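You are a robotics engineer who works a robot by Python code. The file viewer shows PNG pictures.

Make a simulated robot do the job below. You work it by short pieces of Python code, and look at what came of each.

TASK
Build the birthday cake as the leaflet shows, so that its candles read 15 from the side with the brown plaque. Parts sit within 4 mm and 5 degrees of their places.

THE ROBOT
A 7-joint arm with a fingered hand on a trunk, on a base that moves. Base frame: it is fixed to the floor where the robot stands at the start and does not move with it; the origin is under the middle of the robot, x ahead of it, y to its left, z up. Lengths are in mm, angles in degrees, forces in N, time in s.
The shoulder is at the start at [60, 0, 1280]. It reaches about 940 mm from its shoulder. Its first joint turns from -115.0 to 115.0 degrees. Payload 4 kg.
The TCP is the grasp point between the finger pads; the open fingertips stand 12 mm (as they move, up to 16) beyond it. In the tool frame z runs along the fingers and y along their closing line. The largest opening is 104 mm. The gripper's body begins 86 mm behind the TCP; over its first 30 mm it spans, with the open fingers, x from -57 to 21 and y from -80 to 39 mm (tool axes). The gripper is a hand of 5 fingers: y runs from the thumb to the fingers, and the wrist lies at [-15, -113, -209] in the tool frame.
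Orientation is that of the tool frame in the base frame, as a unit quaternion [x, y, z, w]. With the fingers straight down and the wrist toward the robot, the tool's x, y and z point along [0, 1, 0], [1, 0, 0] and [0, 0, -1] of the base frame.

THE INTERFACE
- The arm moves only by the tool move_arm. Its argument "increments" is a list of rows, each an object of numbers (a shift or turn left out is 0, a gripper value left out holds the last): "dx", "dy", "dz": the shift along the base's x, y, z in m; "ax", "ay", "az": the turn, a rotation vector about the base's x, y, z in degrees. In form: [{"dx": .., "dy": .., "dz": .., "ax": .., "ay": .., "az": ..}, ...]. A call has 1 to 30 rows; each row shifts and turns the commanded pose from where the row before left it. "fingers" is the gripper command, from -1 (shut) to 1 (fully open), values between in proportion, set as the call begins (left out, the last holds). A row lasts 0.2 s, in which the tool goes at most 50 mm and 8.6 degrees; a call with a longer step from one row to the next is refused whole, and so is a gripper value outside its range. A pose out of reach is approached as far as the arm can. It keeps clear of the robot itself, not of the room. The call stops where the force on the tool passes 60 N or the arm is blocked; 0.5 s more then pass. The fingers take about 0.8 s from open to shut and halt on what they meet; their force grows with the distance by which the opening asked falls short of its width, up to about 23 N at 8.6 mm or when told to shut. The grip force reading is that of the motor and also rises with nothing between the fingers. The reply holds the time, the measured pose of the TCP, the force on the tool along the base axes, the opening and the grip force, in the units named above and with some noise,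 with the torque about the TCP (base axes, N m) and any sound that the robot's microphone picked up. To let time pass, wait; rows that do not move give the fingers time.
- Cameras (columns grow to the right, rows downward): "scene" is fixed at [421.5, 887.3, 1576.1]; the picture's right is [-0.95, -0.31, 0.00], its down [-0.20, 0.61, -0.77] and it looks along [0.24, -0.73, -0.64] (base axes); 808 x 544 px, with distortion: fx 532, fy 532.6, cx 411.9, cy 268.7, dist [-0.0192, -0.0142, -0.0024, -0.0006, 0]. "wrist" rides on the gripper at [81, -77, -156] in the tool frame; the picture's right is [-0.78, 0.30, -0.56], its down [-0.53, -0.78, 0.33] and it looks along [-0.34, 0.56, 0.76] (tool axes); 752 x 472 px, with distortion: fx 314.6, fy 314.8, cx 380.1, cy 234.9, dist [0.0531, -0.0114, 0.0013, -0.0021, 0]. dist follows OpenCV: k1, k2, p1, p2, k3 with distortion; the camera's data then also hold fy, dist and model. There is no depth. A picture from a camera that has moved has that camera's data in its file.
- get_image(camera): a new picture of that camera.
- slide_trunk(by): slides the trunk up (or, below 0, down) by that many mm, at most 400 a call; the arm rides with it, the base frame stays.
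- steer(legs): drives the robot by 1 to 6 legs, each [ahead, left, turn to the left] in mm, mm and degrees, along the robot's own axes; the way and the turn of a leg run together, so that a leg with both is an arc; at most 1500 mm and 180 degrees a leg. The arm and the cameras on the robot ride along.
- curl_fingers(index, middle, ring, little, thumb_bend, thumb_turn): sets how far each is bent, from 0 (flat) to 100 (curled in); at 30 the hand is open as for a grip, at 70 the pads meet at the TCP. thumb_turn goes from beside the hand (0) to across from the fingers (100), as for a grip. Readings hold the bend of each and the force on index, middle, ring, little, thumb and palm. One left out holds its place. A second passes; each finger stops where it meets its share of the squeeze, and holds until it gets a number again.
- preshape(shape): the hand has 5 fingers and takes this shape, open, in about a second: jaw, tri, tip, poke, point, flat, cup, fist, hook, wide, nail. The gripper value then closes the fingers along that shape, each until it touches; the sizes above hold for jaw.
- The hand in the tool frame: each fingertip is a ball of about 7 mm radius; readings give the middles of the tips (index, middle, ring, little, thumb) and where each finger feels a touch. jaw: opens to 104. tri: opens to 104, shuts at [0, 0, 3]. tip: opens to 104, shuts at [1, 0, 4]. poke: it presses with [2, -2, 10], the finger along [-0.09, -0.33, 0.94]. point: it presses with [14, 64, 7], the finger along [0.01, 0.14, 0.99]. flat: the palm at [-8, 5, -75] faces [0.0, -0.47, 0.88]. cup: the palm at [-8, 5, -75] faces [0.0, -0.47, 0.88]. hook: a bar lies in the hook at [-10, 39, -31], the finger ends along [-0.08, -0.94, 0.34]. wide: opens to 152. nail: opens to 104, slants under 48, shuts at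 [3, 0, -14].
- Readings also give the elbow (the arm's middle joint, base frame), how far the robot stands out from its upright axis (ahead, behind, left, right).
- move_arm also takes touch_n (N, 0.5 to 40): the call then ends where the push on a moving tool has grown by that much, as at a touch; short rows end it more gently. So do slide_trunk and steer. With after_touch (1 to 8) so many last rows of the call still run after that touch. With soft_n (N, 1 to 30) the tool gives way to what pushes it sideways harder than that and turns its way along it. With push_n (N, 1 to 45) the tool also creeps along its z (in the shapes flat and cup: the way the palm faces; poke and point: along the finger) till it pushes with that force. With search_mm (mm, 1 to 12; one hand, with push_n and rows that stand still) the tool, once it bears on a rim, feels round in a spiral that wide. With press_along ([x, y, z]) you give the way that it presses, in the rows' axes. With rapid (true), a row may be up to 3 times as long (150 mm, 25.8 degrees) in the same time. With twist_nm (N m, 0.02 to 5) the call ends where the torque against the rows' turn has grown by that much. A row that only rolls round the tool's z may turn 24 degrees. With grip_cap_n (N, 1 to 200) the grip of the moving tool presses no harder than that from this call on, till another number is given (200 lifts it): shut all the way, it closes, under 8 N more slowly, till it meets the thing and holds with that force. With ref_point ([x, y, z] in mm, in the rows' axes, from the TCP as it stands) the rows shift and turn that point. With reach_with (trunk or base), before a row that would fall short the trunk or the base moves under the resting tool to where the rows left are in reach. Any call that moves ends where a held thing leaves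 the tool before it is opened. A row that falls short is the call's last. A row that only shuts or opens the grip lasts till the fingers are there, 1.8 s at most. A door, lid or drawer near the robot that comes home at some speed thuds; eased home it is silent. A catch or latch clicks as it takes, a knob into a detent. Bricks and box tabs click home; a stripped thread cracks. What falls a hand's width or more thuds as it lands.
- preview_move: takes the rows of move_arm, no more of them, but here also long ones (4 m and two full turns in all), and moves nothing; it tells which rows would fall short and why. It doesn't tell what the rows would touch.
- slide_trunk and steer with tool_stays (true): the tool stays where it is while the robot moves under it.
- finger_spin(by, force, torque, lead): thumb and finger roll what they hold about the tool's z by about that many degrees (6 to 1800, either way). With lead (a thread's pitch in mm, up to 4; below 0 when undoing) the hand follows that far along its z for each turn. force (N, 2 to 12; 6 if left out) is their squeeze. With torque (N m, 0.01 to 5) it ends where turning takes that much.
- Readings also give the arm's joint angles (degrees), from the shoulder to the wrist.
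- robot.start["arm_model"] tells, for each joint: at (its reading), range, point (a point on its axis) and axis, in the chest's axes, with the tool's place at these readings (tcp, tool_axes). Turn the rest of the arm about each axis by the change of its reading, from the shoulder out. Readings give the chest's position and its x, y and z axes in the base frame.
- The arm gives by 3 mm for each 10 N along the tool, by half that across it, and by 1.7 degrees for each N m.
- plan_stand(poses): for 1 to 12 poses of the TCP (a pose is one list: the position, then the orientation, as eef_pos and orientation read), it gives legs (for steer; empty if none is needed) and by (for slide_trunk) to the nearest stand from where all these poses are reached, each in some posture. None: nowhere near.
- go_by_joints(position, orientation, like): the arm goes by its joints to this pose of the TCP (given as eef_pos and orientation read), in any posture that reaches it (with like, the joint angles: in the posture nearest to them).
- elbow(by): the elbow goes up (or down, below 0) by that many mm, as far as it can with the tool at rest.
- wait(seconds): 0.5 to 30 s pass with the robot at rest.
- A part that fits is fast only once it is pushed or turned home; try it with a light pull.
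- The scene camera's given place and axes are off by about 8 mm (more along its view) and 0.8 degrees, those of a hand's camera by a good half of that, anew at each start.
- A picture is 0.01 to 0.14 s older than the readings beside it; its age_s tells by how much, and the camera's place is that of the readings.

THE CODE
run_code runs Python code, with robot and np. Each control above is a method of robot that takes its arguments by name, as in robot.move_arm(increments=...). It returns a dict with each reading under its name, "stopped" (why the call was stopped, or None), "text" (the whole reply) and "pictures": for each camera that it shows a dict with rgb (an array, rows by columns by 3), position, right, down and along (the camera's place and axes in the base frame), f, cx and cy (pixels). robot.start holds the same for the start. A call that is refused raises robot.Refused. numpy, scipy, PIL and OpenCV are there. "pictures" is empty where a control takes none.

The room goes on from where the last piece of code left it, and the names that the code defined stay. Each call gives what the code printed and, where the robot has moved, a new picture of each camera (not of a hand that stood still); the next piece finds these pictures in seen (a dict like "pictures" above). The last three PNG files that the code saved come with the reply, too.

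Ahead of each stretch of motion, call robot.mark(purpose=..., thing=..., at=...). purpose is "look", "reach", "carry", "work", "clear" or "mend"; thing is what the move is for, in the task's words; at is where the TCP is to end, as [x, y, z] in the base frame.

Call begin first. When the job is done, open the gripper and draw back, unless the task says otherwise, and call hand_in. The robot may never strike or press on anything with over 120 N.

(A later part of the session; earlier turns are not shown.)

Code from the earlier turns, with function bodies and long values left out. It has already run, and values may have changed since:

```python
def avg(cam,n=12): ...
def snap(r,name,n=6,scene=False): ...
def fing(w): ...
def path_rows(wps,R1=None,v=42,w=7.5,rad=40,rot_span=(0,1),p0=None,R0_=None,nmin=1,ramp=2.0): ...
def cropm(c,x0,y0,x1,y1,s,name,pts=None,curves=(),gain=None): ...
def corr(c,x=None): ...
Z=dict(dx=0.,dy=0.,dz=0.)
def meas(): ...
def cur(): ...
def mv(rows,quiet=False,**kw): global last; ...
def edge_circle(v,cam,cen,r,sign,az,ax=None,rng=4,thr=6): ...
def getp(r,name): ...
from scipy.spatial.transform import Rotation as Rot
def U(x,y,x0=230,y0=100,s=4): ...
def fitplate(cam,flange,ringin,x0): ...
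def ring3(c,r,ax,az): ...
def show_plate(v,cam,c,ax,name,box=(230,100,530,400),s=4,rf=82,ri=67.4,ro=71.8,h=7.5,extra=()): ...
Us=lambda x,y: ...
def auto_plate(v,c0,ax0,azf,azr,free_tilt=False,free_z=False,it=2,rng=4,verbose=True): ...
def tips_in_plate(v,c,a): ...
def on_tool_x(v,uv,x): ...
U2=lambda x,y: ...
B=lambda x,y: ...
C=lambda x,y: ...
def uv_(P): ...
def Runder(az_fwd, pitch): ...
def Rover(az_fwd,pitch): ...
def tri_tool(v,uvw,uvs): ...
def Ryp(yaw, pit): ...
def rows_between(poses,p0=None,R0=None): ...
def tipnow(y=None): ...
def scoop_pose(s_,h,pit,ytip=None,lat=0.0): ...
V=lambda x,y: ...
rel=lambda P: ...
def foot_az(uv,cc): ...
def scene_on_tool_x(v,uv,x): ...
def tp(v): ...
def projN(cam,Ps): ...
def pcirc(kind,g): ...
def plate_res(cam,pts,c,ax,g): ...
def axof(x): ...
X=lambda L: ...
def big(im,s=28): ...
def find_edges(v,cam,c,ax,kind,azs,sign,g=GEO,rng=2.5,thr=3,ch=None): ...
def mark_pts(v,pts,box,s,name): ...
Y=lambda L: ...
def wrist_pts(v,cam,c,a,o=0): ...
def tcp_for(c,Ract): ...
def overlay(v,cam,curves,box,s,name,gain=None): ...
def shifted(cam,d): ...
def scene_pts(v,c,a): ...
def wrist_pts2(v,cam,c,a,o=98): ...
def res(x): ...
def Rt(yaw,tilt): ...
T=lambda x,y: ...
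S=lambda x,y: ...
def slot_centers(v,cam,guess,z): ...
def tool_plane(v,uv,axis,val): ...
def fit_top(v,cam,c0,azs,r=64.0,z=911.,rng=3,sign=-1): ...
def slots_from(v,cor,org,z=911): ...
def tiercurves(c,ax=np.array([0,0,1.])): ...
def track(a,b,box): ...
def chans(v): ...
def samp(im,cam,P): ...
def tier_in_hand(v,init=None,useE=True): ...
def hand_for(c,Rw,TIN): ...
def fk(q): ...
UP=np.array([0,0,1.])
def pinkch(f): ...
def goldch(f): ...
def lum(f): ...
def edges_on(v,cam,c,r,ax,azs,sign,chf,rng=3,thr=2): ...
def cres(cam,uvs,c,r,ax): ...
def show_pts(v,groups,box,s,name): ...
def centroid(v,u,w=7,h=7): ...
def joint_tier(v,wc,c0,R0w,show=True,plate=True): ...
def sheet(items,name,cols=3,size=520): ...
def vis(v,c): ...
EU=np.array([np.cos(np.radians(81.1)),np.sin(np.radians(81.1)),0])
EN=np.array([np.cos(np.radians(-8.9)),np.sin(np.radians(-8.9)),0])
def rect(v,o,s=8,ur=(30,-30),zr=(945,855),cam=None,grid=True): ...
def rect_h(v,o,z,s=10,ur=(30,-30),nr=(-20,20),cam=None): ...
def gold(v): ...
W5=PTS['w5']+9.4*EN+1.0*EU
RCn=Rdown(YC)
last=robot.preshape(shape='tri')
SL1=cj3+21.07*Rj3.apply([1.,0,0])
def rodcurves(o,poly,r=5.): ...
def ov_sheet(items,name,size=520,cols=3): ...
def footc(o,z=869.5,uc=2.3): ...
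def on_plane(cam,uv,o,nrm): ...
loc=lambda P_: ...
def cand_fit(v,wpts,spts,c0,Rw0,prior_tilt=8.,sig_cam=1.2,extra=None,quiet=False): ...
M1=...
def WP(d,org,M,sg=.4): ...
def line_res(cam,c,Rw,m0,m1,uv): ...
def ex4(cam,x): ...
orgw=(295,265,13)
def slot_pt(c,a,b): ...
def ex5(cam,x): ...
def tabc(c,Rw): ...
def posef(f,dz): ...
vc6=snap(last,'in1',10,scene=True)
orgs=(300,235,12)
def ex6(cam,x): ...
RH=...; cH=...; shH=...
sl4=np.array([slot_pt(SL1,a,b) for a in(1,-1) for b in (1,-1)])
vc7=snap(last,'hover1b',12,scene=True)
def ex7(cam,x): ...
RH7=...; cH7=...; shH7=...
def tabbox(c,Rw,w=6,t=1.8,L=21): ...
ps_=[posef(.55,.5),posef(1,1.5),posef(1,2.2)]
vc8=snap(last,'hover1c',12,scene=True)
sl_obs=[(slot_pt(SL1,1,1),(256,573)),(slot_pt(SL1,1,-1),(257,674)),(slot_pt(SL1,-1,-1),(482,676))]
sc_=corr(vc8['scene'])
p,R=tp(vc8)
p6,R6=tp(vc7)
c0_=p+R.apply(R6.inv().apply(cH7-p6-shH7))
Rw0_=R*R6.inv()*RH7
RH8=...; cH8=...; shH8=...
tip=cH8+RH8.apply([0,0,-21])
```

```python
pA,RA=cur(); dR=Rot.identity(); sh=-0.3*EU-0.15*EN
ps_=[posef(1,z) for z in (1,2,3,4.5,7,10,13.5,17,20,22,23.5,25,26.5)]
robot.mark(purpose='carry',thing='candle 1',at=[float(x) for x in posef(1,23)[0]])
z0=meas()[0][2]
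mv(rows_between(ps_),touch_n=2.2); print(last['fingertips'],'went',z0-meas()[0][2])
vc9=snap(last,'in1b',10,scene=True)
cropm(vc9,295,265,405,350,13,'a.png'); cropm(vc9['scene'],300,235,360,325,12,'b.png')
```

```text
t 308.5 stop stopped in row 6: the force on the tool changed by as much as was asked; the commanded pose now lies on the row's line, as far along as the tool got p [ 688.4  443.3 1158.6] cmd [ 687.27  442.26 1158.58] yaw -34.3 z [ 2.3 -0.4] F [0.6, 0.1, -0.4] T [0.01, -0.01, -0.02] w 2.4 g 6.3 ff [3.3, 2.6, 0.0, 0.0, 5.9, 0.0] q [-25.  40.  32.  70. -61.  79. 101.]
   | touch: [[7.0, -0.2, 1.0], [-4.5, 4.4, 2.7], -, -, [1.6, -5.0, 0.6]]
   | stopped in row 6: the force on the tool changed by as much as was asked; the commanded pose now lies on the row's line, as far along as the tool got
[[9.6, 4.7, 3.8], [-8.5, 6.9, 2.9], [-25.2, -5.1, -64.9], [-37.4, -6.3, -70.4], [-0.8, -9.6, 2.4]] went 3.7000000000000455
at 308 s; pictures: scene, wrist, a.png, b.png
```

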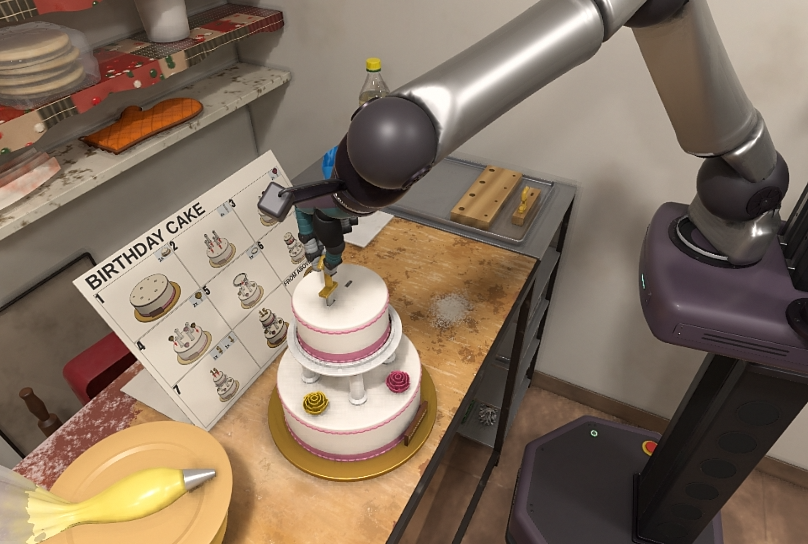

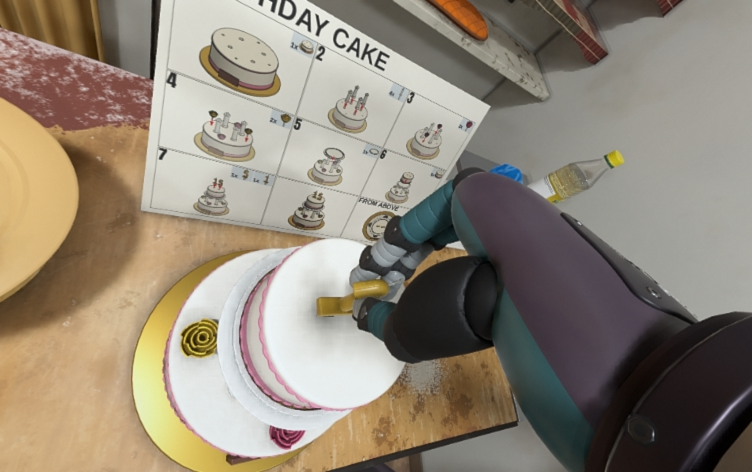

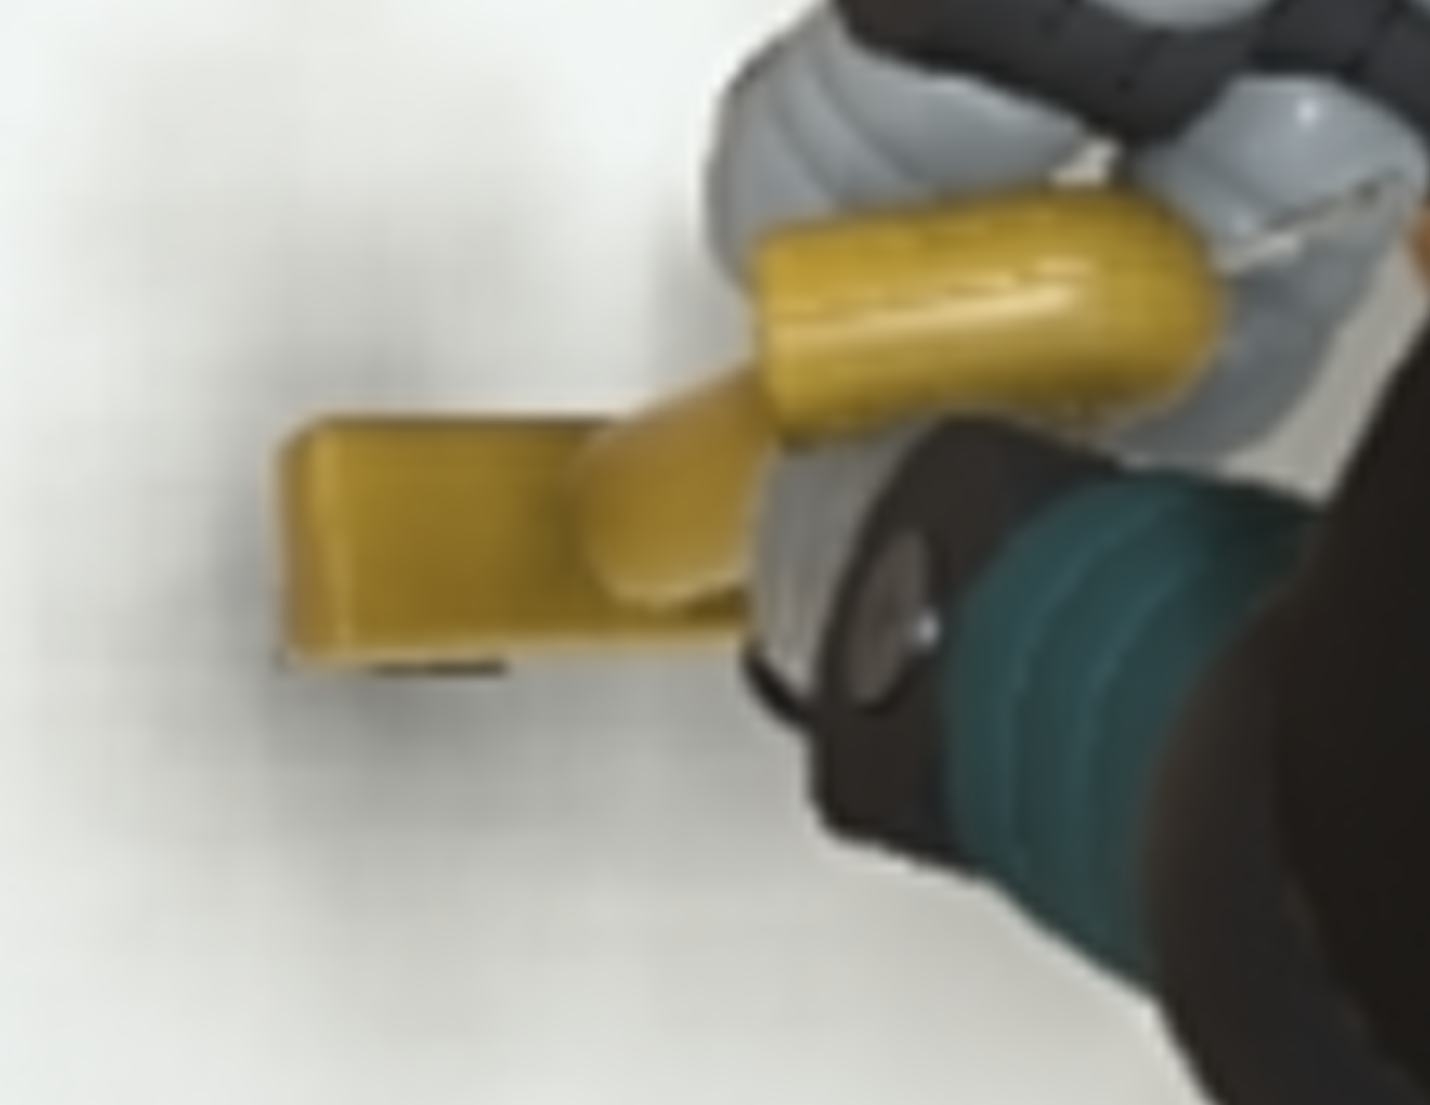

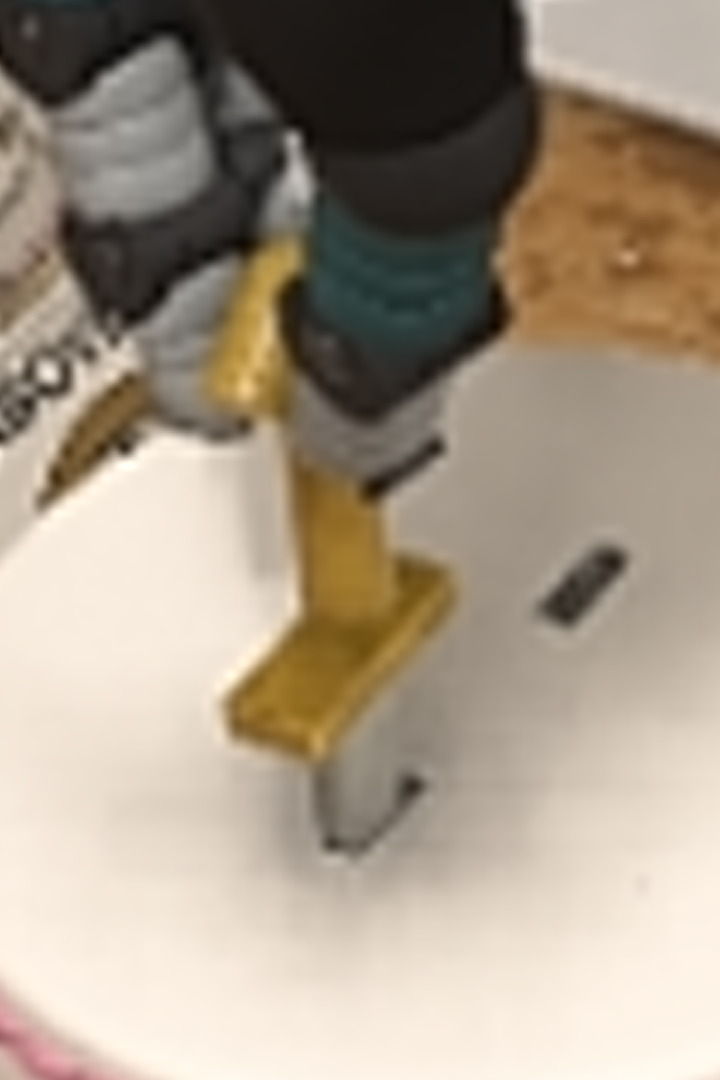

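```python
sl_obs=[(slot_pt(SL1,1,-1),(279,672)),(slot_pt(SL1,-1,-1),(508,675))]
sc_=corr(vc9['scene'])
p,R=tp(vc9); p6,R6=tp(vc8); c0_=p+R.apply(R6.inv().apply(cH8-p6-shH8)); Rw0_=R*R6.inv()*RH8; print('predicted',c0_,p)
def ex9(cam,x):
    Rw=Rot.from_rotvec(np.radians(x[3:6]))*Rw0_; c=c0_+x[:3]
    o=[(x[2]-x[8])/1.5,line_res(cam,c,Rw,M1['f2'],M1['f3'],np.array(U(700,631,*orgw)))/.3,line_res(cam,c,Rw,M1['f1'],[-14.6,-5.4,5],np.array(U(570,430,*orgw)))/.4]
    for P_,uv in sl_obs: o+=list((projN(cam,[P_])[0]-U(*uv,*orgw))/.25)
    return np.array(o)
cH9,RH9,shH9=cand_fit(vc9,WP(dict(f1=(325,428),f2=(343,638),wt=(1395,180),e1=(760,238),e2=(788,440)),orgw,M1),WP(dict(g1=(226,712),g2=(314,738),g3=(455,583)),orgs,M1,.35),c0_,Rw0_,sig_cam=1.2,extra=ex9)
tip=cH9+RH9.apply([0,0,-21]); print('tip',tip,'offset u,n',(tip-SL1)@EU,(tip-SL1)@EN,'foot',(cH9-SL1)@EU,(cH9-SL1)@EN)
sn=avg('scene',40); vc9['scene']=sn
overlay(sn,sc_,[tabbox(cH9,RH9),sl4],(318,288,342,310),40,'b.png',gain=(40,220))
cropm(sn,318,288,342,310,40,'c.png',gain=(60,200))
overlay(vc9,shifted(corr(vc9),shH9),[tabbox(cH9,RH9),sl4],(310,303,342,323),40,'a.png',gain=(20,200))
```

```text
predicted [ 693.57  442.01 1108.92] [ 691.76  443.52 1158.95]
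foot [ 691.67  442.11 1110.36] axis [ 0.53 -0.83] az 83.4 cam [-2.15  0.04  1.15] sd [0.21 0.4  0.6  0.4  0.21 0.58]
  res [ 0.5 -0.1 -1.   0.4  0.7  0.  -1.  -1.2  0.1  0.7 -0.1  0.3  0.5  1.2  1.1 -1.   0.1  0.1 -1.8  0.   1.   0.2 -0.4 -0.4  0.6  0.5 -0.3  0.4]
tip [ 691.47  442.41 1089.37] offset u,n 0.7003822295119314 0.2778798578078733 foot 0.42820380167847516 0.5165637565477659
at 308 s; pictures: b.png, c.png, a.png
```

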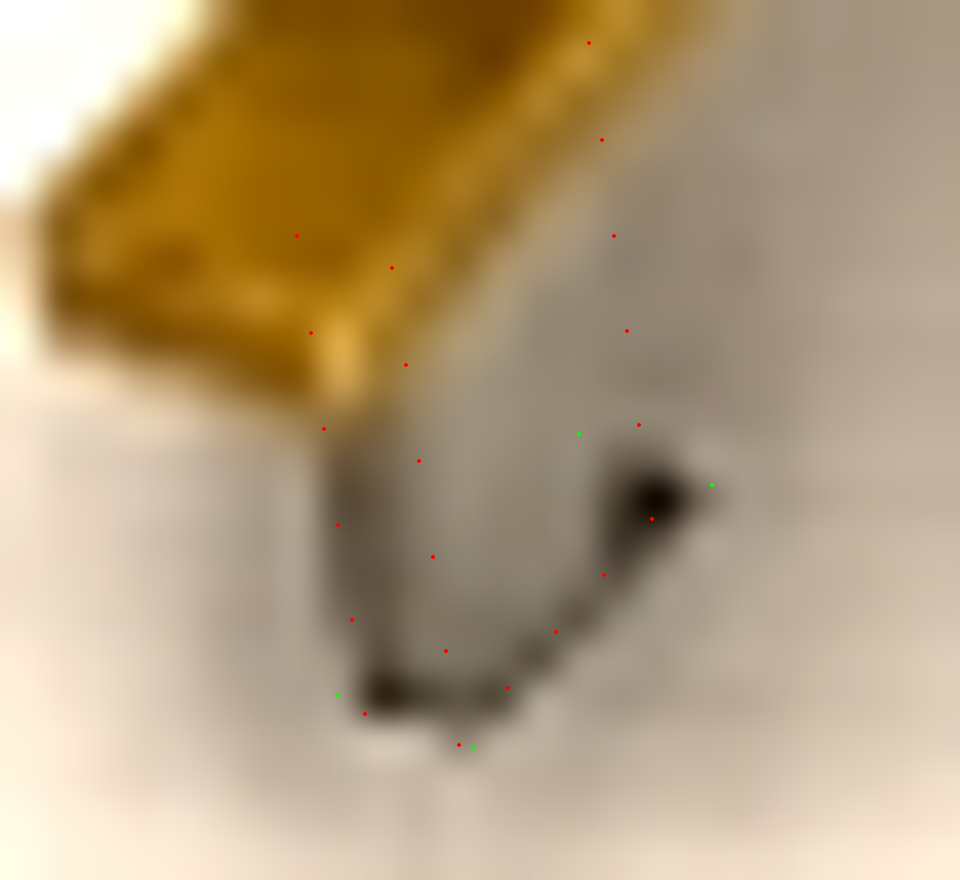

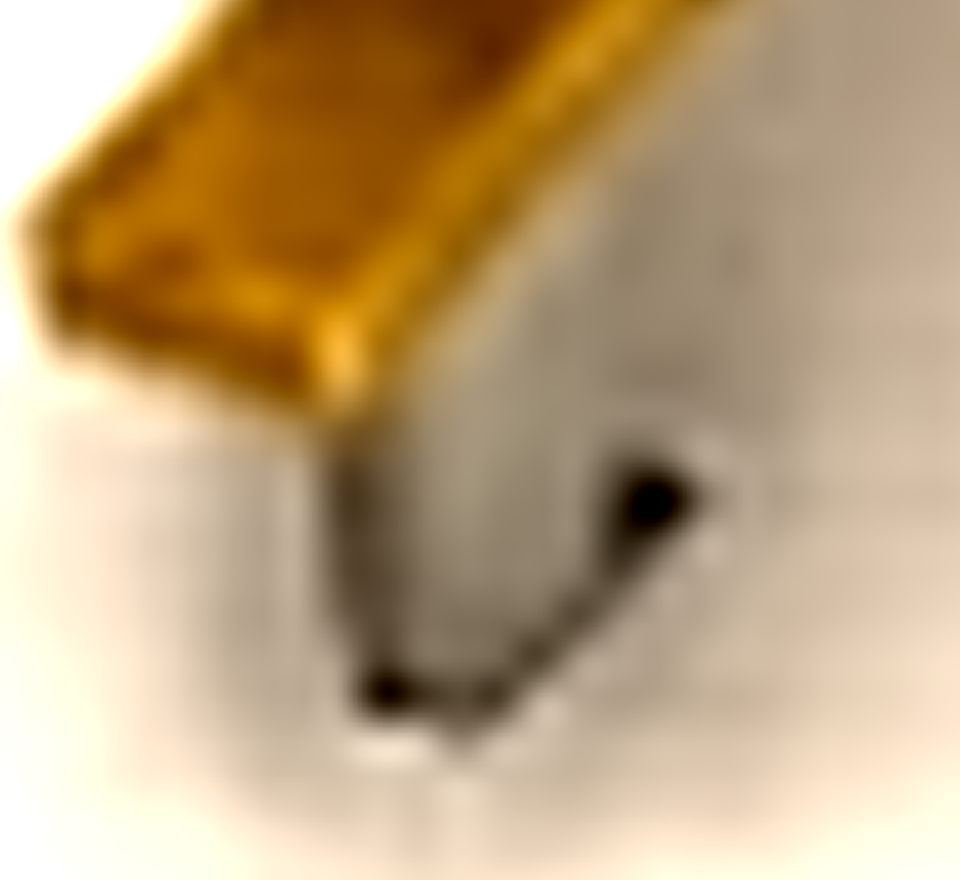

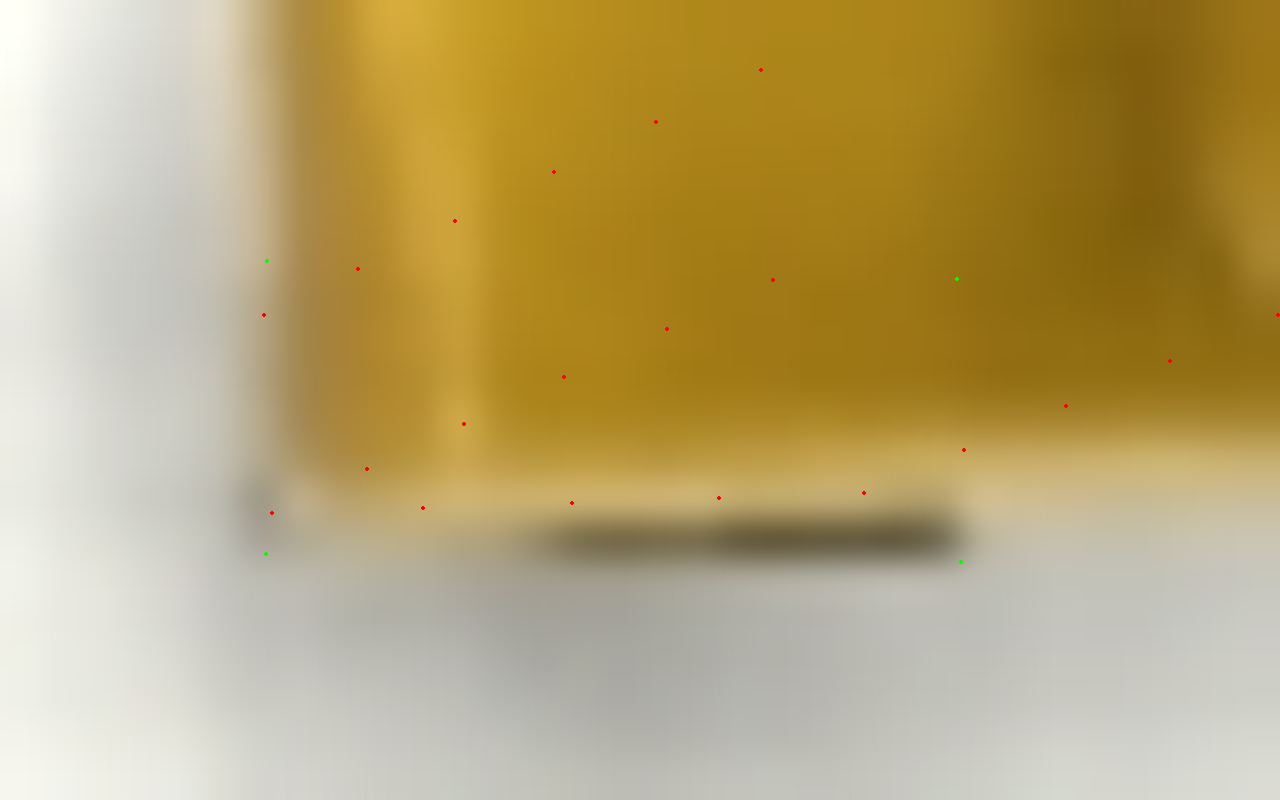

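```python
pA,RA=cur(); piv=tip.copy(); dR=Rot.from_euler('z',-2.0,degrees=True); sh=-1.8*EU-0.4*EN
ps_=[posef(.2,-.9),posef(1,-.9)]
robot.mark(purpose='mend',thing='candle 1',at=[float(x) for x in ps_[-1][0]])
mv(rows_between(ps_)); print(last['fingertips'])
vc10=snap(last,'hover1d',12,scene=True); vc10['scene']=avg('scene',30)
cropm(vc10,295,265,405,350,13,'a.png'); cropm(vc10['scene'],300,235,360,325,12,'b.png'); cropm(vc10['scene'],318,288,342,310,40,'c.png',gain=(60,200))
```

```text
t 309.3 stop None p [ 688.3  441.4 1161. ] cmd [ 686.6   440.69 1159.48] yaw -36.3 z [ 2.3 -0.4] F [0.2, -0.5, 0.3] T [-0.02, 0.01, 0.03] w 0.9 g 7.0 ff [3.6, 3.4, 0.0, 0.1, 6.4, 0.1] q [-26.  40.  32.  69. -61.  80. 102.]
   | touch: [[6.9, 0.8, 1.1], [-4.4, 4.9, 3.1], -, -, [0.7, -5.1, 1.6]]
[[9.6, 4.7, 3.8], [-8.5, 6.9, 2.9], [-25.2, -5.1, -64.9], [-36.9, -5.6, -69.8], [-0.8, -9.6, 2.4]]
at 309 s; pictures: scene, wrist, a.png, b.png, c.png
```

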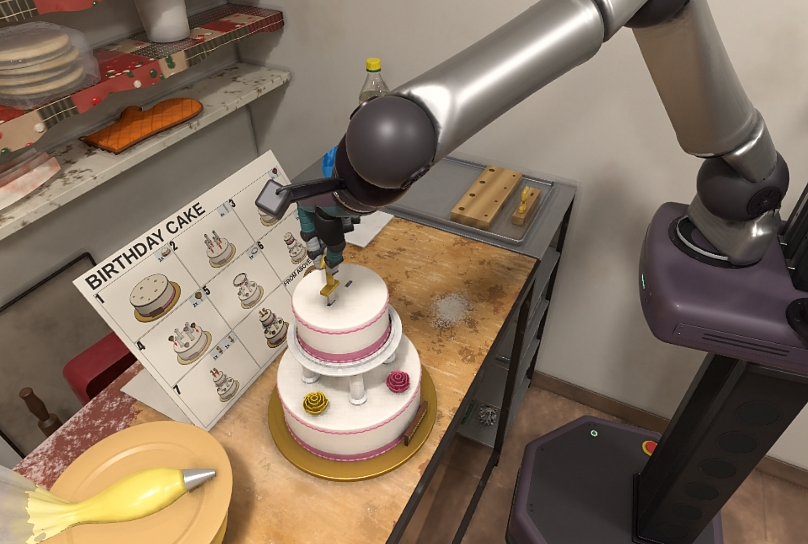

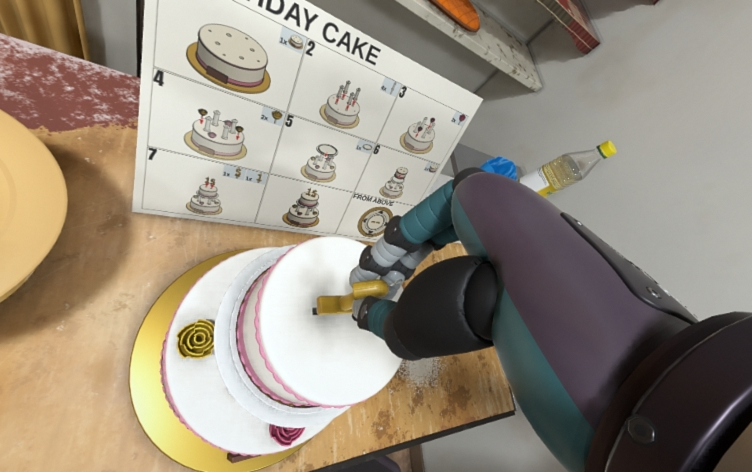

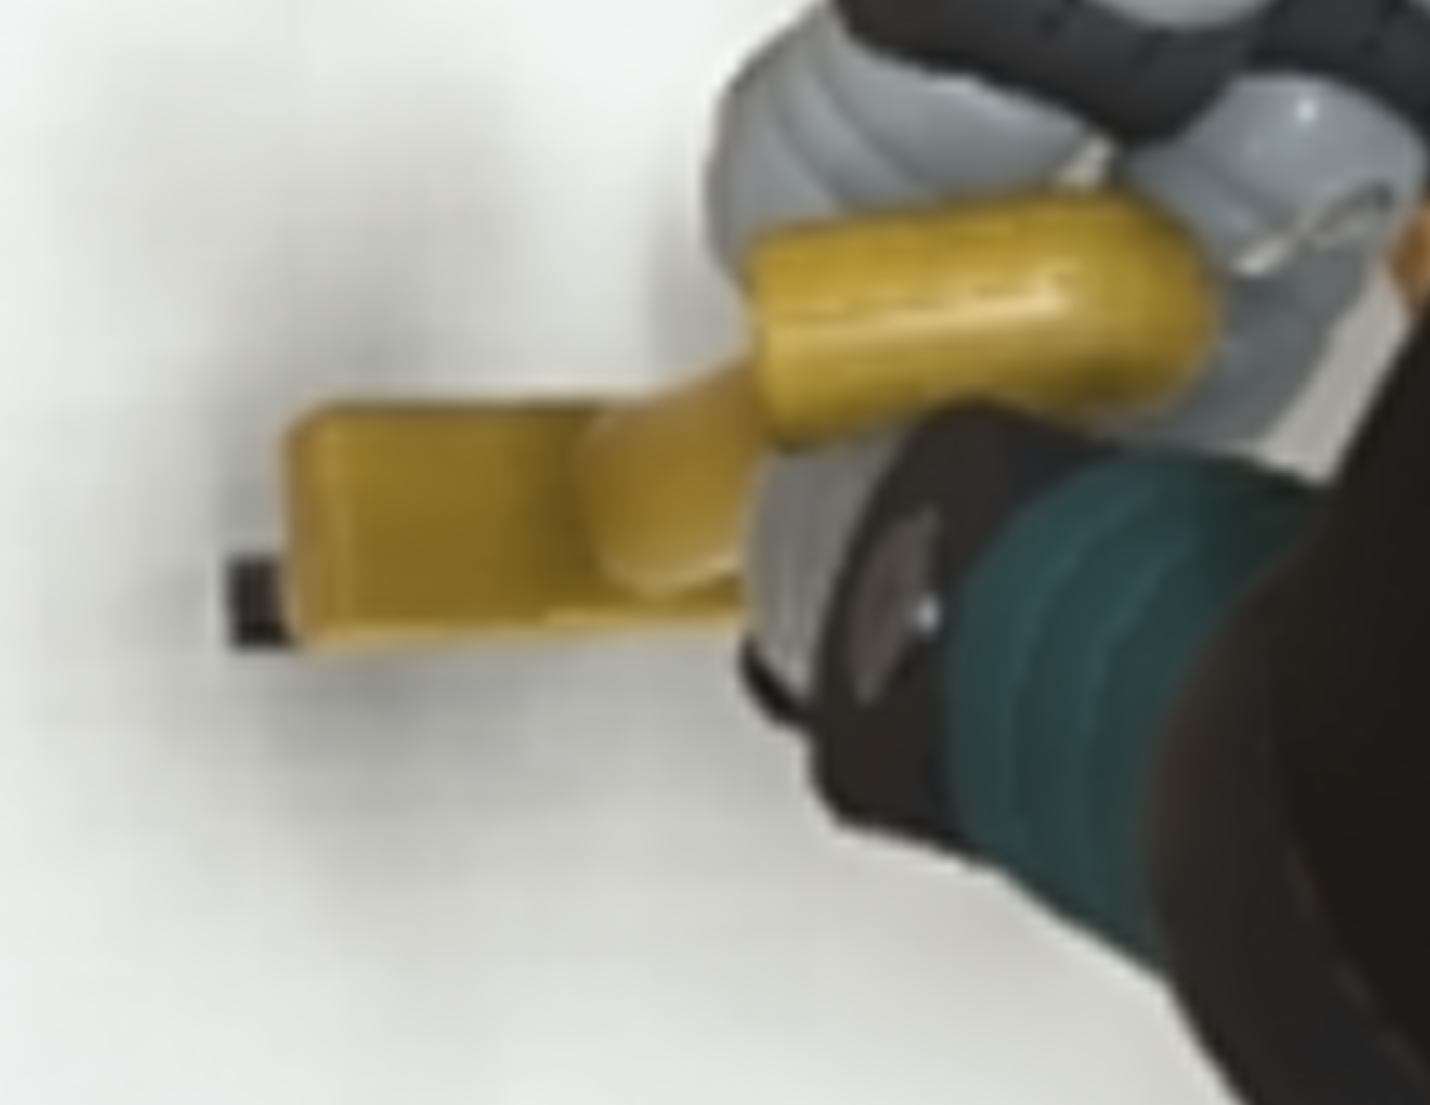

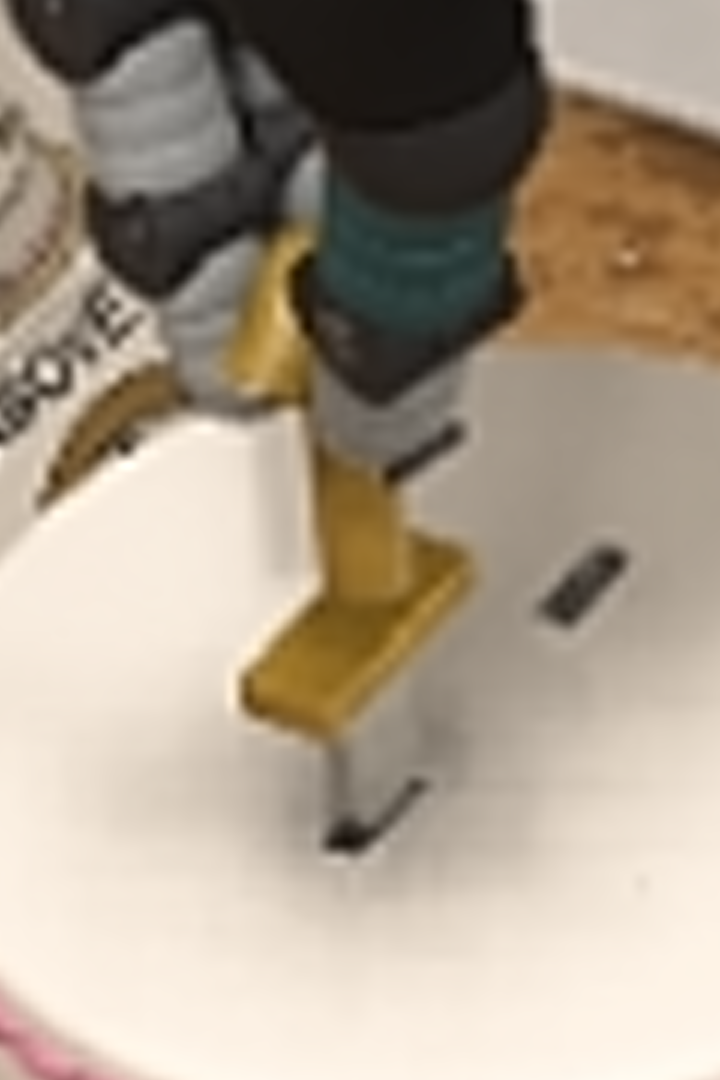

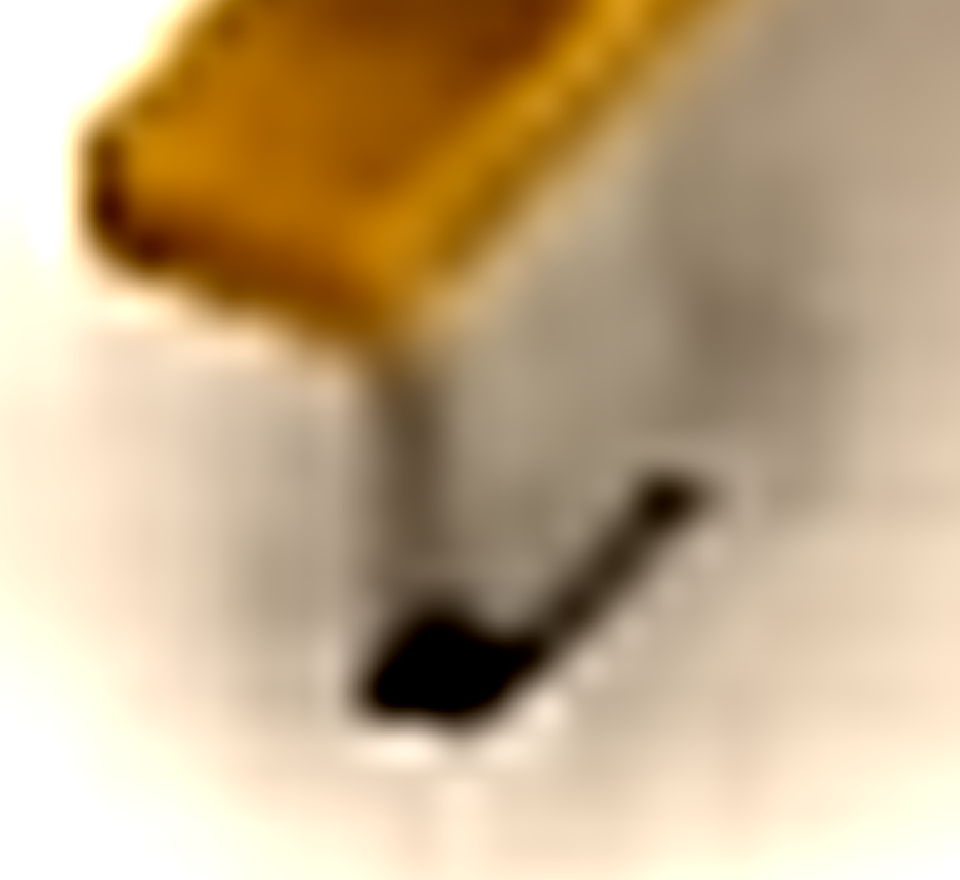

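```python
sl_obs=[(slot_pt(SL1,1,1),(225,557)),(slot_pt(SL1,1,-1),(228,652))]
sc_=corr(vc10['scene'])
p,R=tp(vc10); p6,R6=tp(vc9); c0_=p+R.apply(R6.inv().apply(cH9-p6-shH9)); Rw0_=R*R6.inv()*RH9; print('predicted',c0_,p)
def ex10(cam,x):
    Rw=Rot.from_rotvec(np.radians(x[3:6]))*Rw0_; c=c0_+x[:3]
    o=[(x[2]-x[8])/1.5,line_res(cam,c,Rw,M1['f2'],M1['f3'],np.array(U(700,612,*orgw)))/.3,line_res(cam,c,Rw,M1['f1'],[-14.6,-5.4,5],np.array(U(570,410,*orgw)))/.4]
    for P_,uv in sl_obs: o+=list((projN(cam,[P_])[0]-U(*uv,*orgw))/.25)
    return np.array(o)
cH10,RH10,shH10=cand_fit(vc10,WP(dict(f1=(333,415),f2=(345,626),wt=(1390,192),e1=(755,240),e2=(783,443)),orgw,M1),WP(dict(g1=(242,685),g2=(333,713),g3=(474,560)),orgs,M1,.35),c0_,Rw0_,sig_cam=1.2,extra=ex10)
tip=cH10+RH10.apply([0,0,-21]); print('tip',tip,'offset u,n',(tip-SL1)@EU,(tip-SL1)@EN,'foot',(cH10-SL1)@EU,(cH10-SL1)@EN)
overlay(vc10['scene'],sc_,[tabbox(cH10,RH10),sl4],(318,288,342,310),40,'b.png',gain=(40,220))
```

```text
predicted [ 689.44  440.47 1109.88] [ 687.57  441.95 1159.62]
foot [ 690.61  439.33 1112.07] axis [-0.51  0.05] az 82.3 cam [ 0.24 -0.76  1.79] sd [0.21 0.39 0.59 0.4  0.21 0.58]
  res [-0.2 -0.4 -0.4  0.1  0.6 -0.  -0.9 -1.1  0.2  0.8  0.3  0.4 -0.   1.4  1.4 -1.4 -0.1 -0.1  0.2 -0.6  1.5  0.3 -0.4 -0.   0.4  0.3  0.   0.3]
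tip [ 690.79  439.31 1091.07] offset u,n -2.4641637105972096 0.08531782467824368 foot -2.4766123675524963 -0.10195276989538314
at 309 s; pictures: b.png
```

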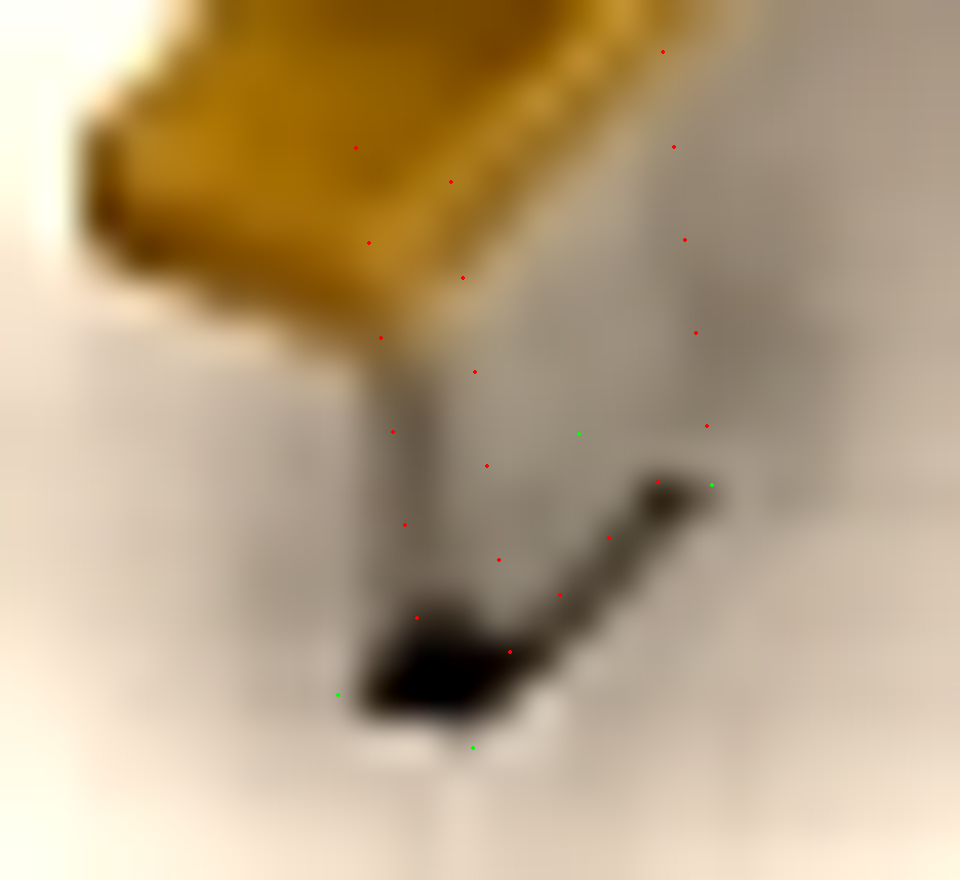

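```python
pA,RA=cur(); piv=tip.copy(); dR=Rot.from_euler('z',-1.0,degrees=True); sh=0.1*EU-0.45*EN
ps_=[posef(1,z) for z in (.6,1.3,2,3,4.5,7,10,13.5,17,20,22,23.5,25,26.5)]
robot.mark(purpose='carry',thing='candle 1',at=[float(x) for x in posef(1,22)[0]])
z0=meas()[0][2]
mv(rows_between(ps_),touch_n=2.2); print(last['fingertips'],'went',z0-meas()[0][2])
vc11=snap(last,'in1c',10,scene=True)
cropm(vc11,295,265,405,350,13,'a.png'); cropm(vc11['scene'],300,235,360,325,12,'b.png')
```

```text
t 312.8 stop stopped in row 14: the force on the tool changed by as much as was asked; the commanded pose now lies on the row's line, as far along as the tool got p [ 687.7  442.2 1137.3] cmd [ 686.19  440.93 1137.28] yaw -37.1 z [ 2.2 -0.6] F [0.2, -0.5, -0.6] T [-0.01, 0.01, 0.03] w 2.0 g 7.7 ff [3.6, 4.5, 0.1, 0.2, 6.7, 0.0] q [-26.  42.  31.  70. -61.  79. 105.]
   | touch: [[7.3, 2.5, 2.1], [-4.2, 3.6, 4.5], -, -, [0.2, -4.4, 1.8]]
   | stopped in row 14: the force on the tool changed by as much as was asked; the commanded pose now lies on the row's line, as far along as the tool got
[[9.6, 4.7, 3.8], [-8.5, 6.9, 2.9], [-25.2, -5.1, -64.9], [-36.9, -5.6, -69.8], [-0.7, -8.7, 3.4]] went 23.700000000000045
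at 313 s; pictures: scene, wrist, a.png, b.png
```

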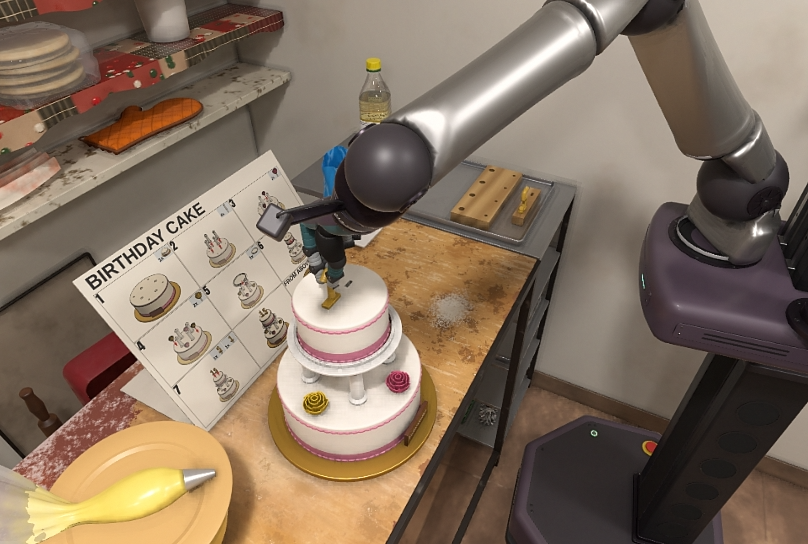

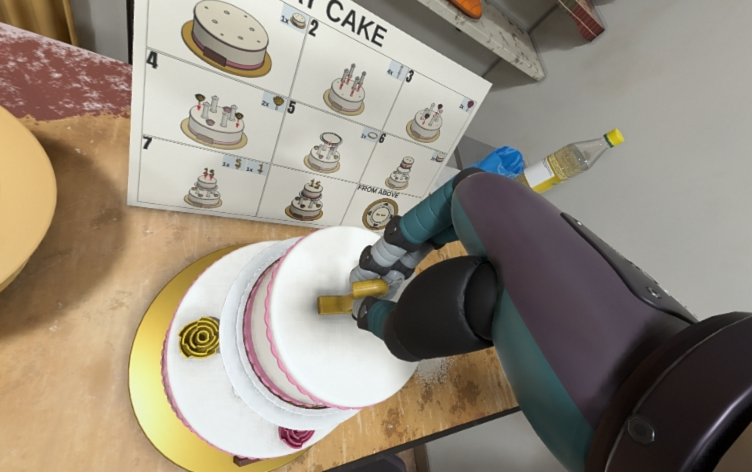

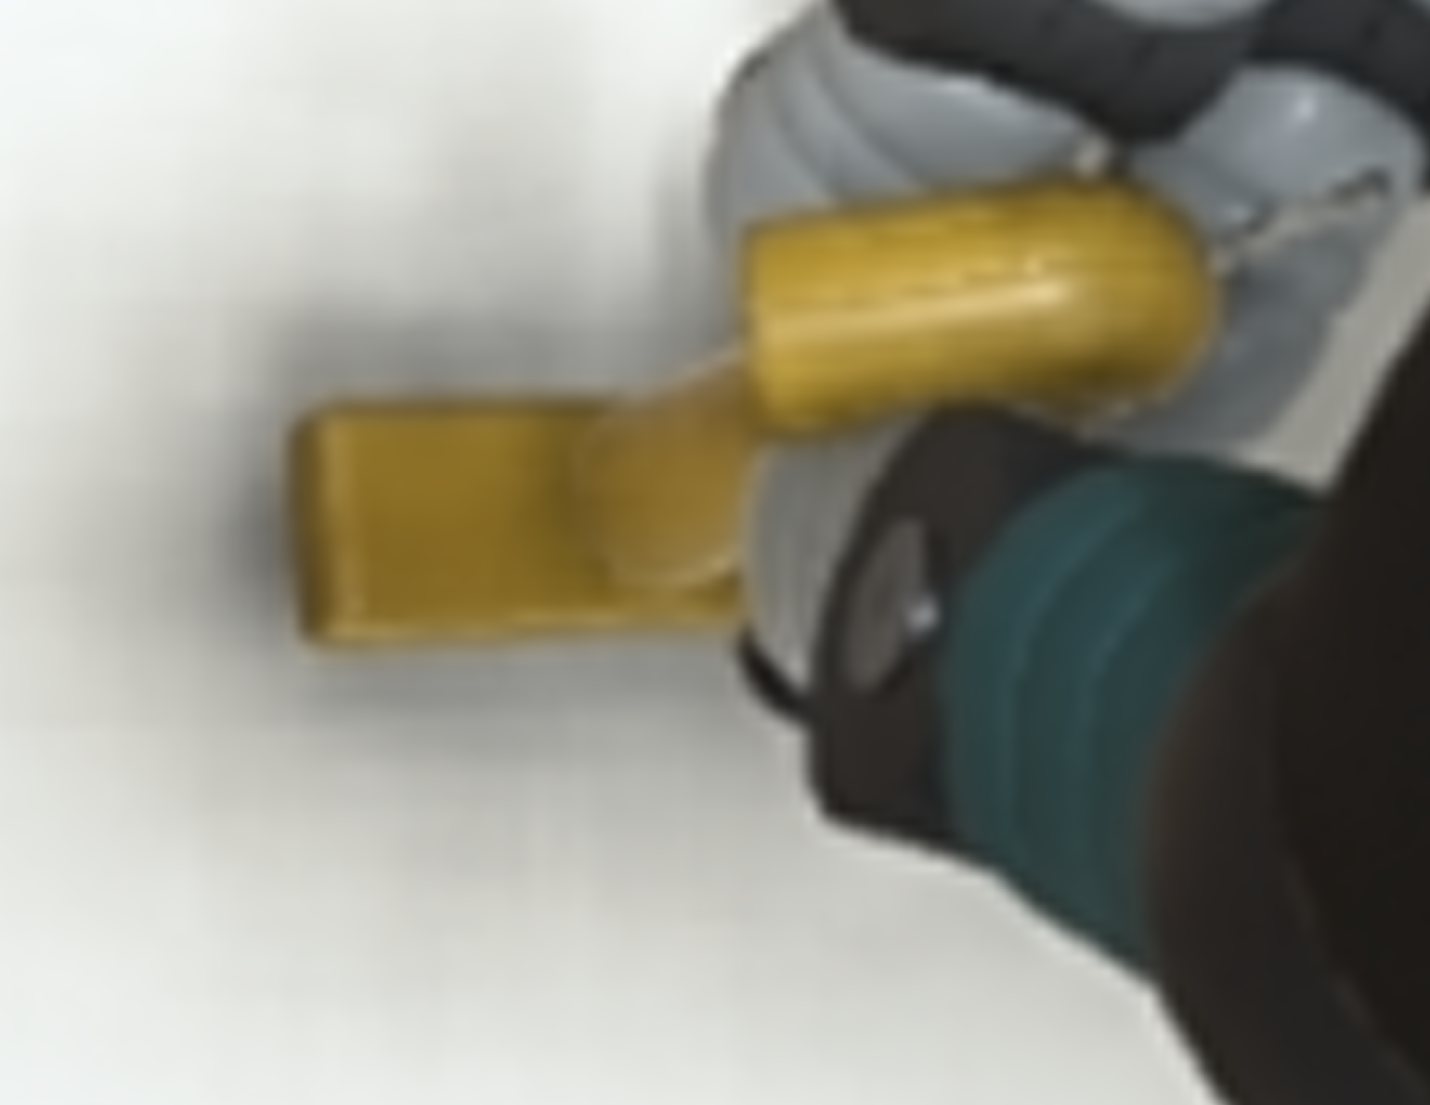

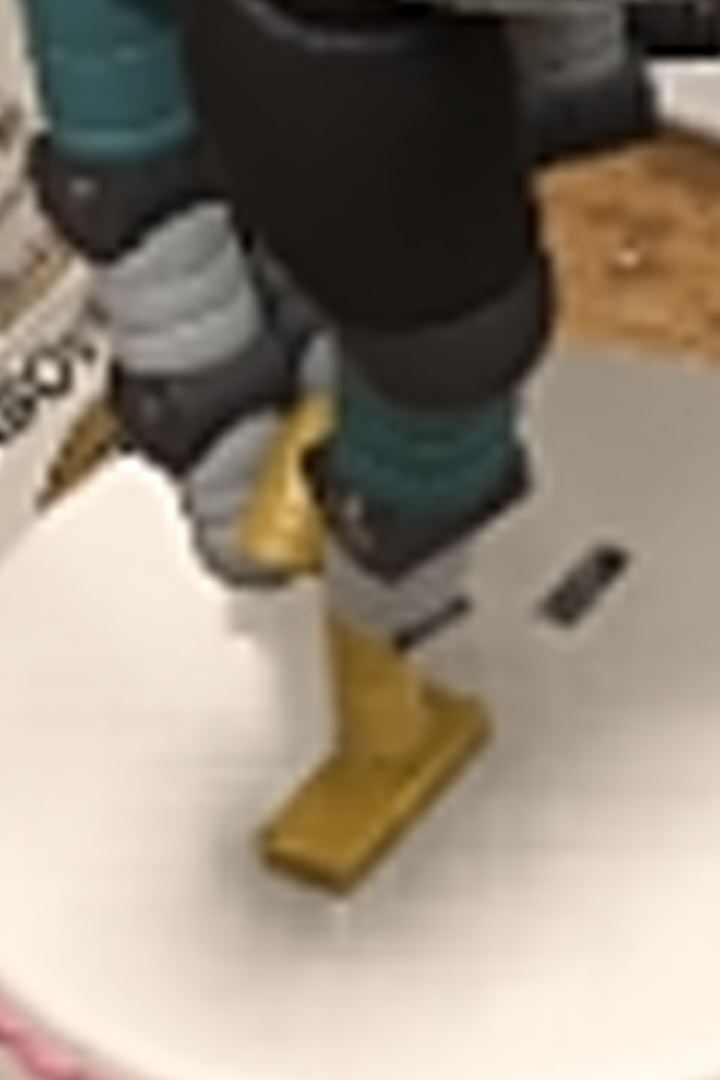

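```python
sl_obs=[]
sc_=corr(vc11['scene'])
p,R=tp(vc11); p6,R6=tp(vc10); c0_=p+R.apply(R6.inv().apply(cH10-p6-shH10)); Rw0_=R*R6.inv()*RH10; print('predicted',c0_,p)
def ex11(cam,x):
    Rw=Rot.from_rotvec(np.radians(x[3:6]))*Rw0_; c=c0_+x[:3]
    return np.array([(c[2]-1090.1)/.7,line_res(cam,c,Rw,M1['f2'],M1['f3'],np.array(U(700,610,*orgw)))/.3,line_res(cam,c,Rw,M1['f1'],[-14.6,-5.4,5],np.array(U(570,410,*orgw)))/.4])
cH11,RH11,shH11=cand_fit(vc11,WP(dict(f1=(330,418),f2=(345,628),wt=(1388,178),e1=(750,232),e2=(780,435)),orgw,M1),WP(dict(g1=(262,845),g2=(340,872),g3=(488,718)),orgs,M1,.35),c0_,Rw0_,sig_cam=1.5,extra=ex11)
print('foot u,n',(cH11-SL1)@EU,(cH11-SL1)@EN)
```

```text
predicted [ 691.86  440.07 1086.89] [ 689.17  442.09 1136.24]
foot [ 691.11  440.41 1089.57] axis [0.08 0.45] az 81.5 cam [-0.55 -0.07  1.72] sd [0.44 0.65 0.65 0.52 0.21 0.59]
  res [ 0.2 -0.5 -0.3  0.2  0.5 -0.1 -0.9 -0.9  0.3  1.1 -1.3 -0.   0.8  1.4  0.5 -1.6 -0.   0.1 -0.4 -0.   1.1 -0.8  0.2  0.1]
foot u,n -1.3311123611063556 0.23393692766475943
at 313 s; pictures: none, as the robot has not moved
```

```python
O5=W5+0.3*EN+0.2*EU
g5=np.array([O5[0],O5[1],906.3])+3.2*EU-np.array([.8,1.2,.2])
pA,RA=cur()
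rowsD=path_rows([pA+[0,0,62],[pA[0]-50,pA[1]-170,pA[2]+58],[g5[0]+14,g5[1]+70,1020],[g5[0],g5[1],975],g5],RCn,v=46,rad=35,rot_span=(.12,.8),ramp=3.2); print(len(rowsD))
P_=pA.copy()
for r_ in rowsD:
    P_=P_+1e3*np.array([r_['dx'],r_['dy'],r_['dz']]); print(np.round(P_),end=' ')
t=robot.preview_move(increments=rowsD)['text']; print(t)
if 'every row is in reach' in t:
    robot.mark(purpose='clear',thing='candle 1',at=[float(x) for x in pA])
    mv([Z],fingers=fing(40)); print(last['fingertips'])
    vc12=snap(last,'rel1',10,scene=True)
    cropm(vc12,295,265,405,350,13,'a.png'); cropm(vc12['scene'],300,235,360,325,12,'b.png')
```

```text
21
[ 686.  441. 1148.] [ 686.  441. 1171.] [ 680.  421. 1197.] [ 668.  378. 1198.] [ 655.  334. 1197.] [ 642.  291. 1195.] [ 630.  248. 1185.] [ 619.  208. 1167.] [ 608.  168. 1150.] [ 597.  127. 1132.] [ 586.   87. 1114.] [ 575.   47. 1096.] [ 564.    7. 1079.] [ 553.  -34. 1061.] [ 542.  -74. 1043.] [ 531. -114. 1025.] [ 522. -153. 1003.] [ 515. -187.  974.] [ 513. -196.  940.] [ 513. -196.  916.] [ 513. -196.  906.] every row is in reach
fingertips at the last pose, as now bent (base frame): [[521.0, -187.0, 902.0], [520.0, -205.0, 903.0], [506.0, -218.0, 971.0], [504.0, -230.0, 976.0], [506.0, -193.0, 903.0]]
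t 314.3 stop None p [ 686.6  442.4 1136.6] cmd [ 686.19  440.93 1137.28] yaw -37.1 z [ 2.2 -0.6] F [-0.4, -1.1, -0.2] T [-0.01, -0.02, -0.02] w 39.8 g 0.1 ff [0.0, 0.0, 0.0, 0.0, 0.0, 0.0] q [-27.  42.  31.  70. -61.  79. 105.]
   | mean force: [-0.15, -0.05, 0.07]
[[9.2, 27.1, 3.4], [-9.0, 27.3, 4.5], [-24.9, -6.9, -56.0], [-37.4, -8.4, -61.5], [-0.3, -27.8, 3.7]]
at 314 s; pictures: scene, wrist, a.png, b.png
```

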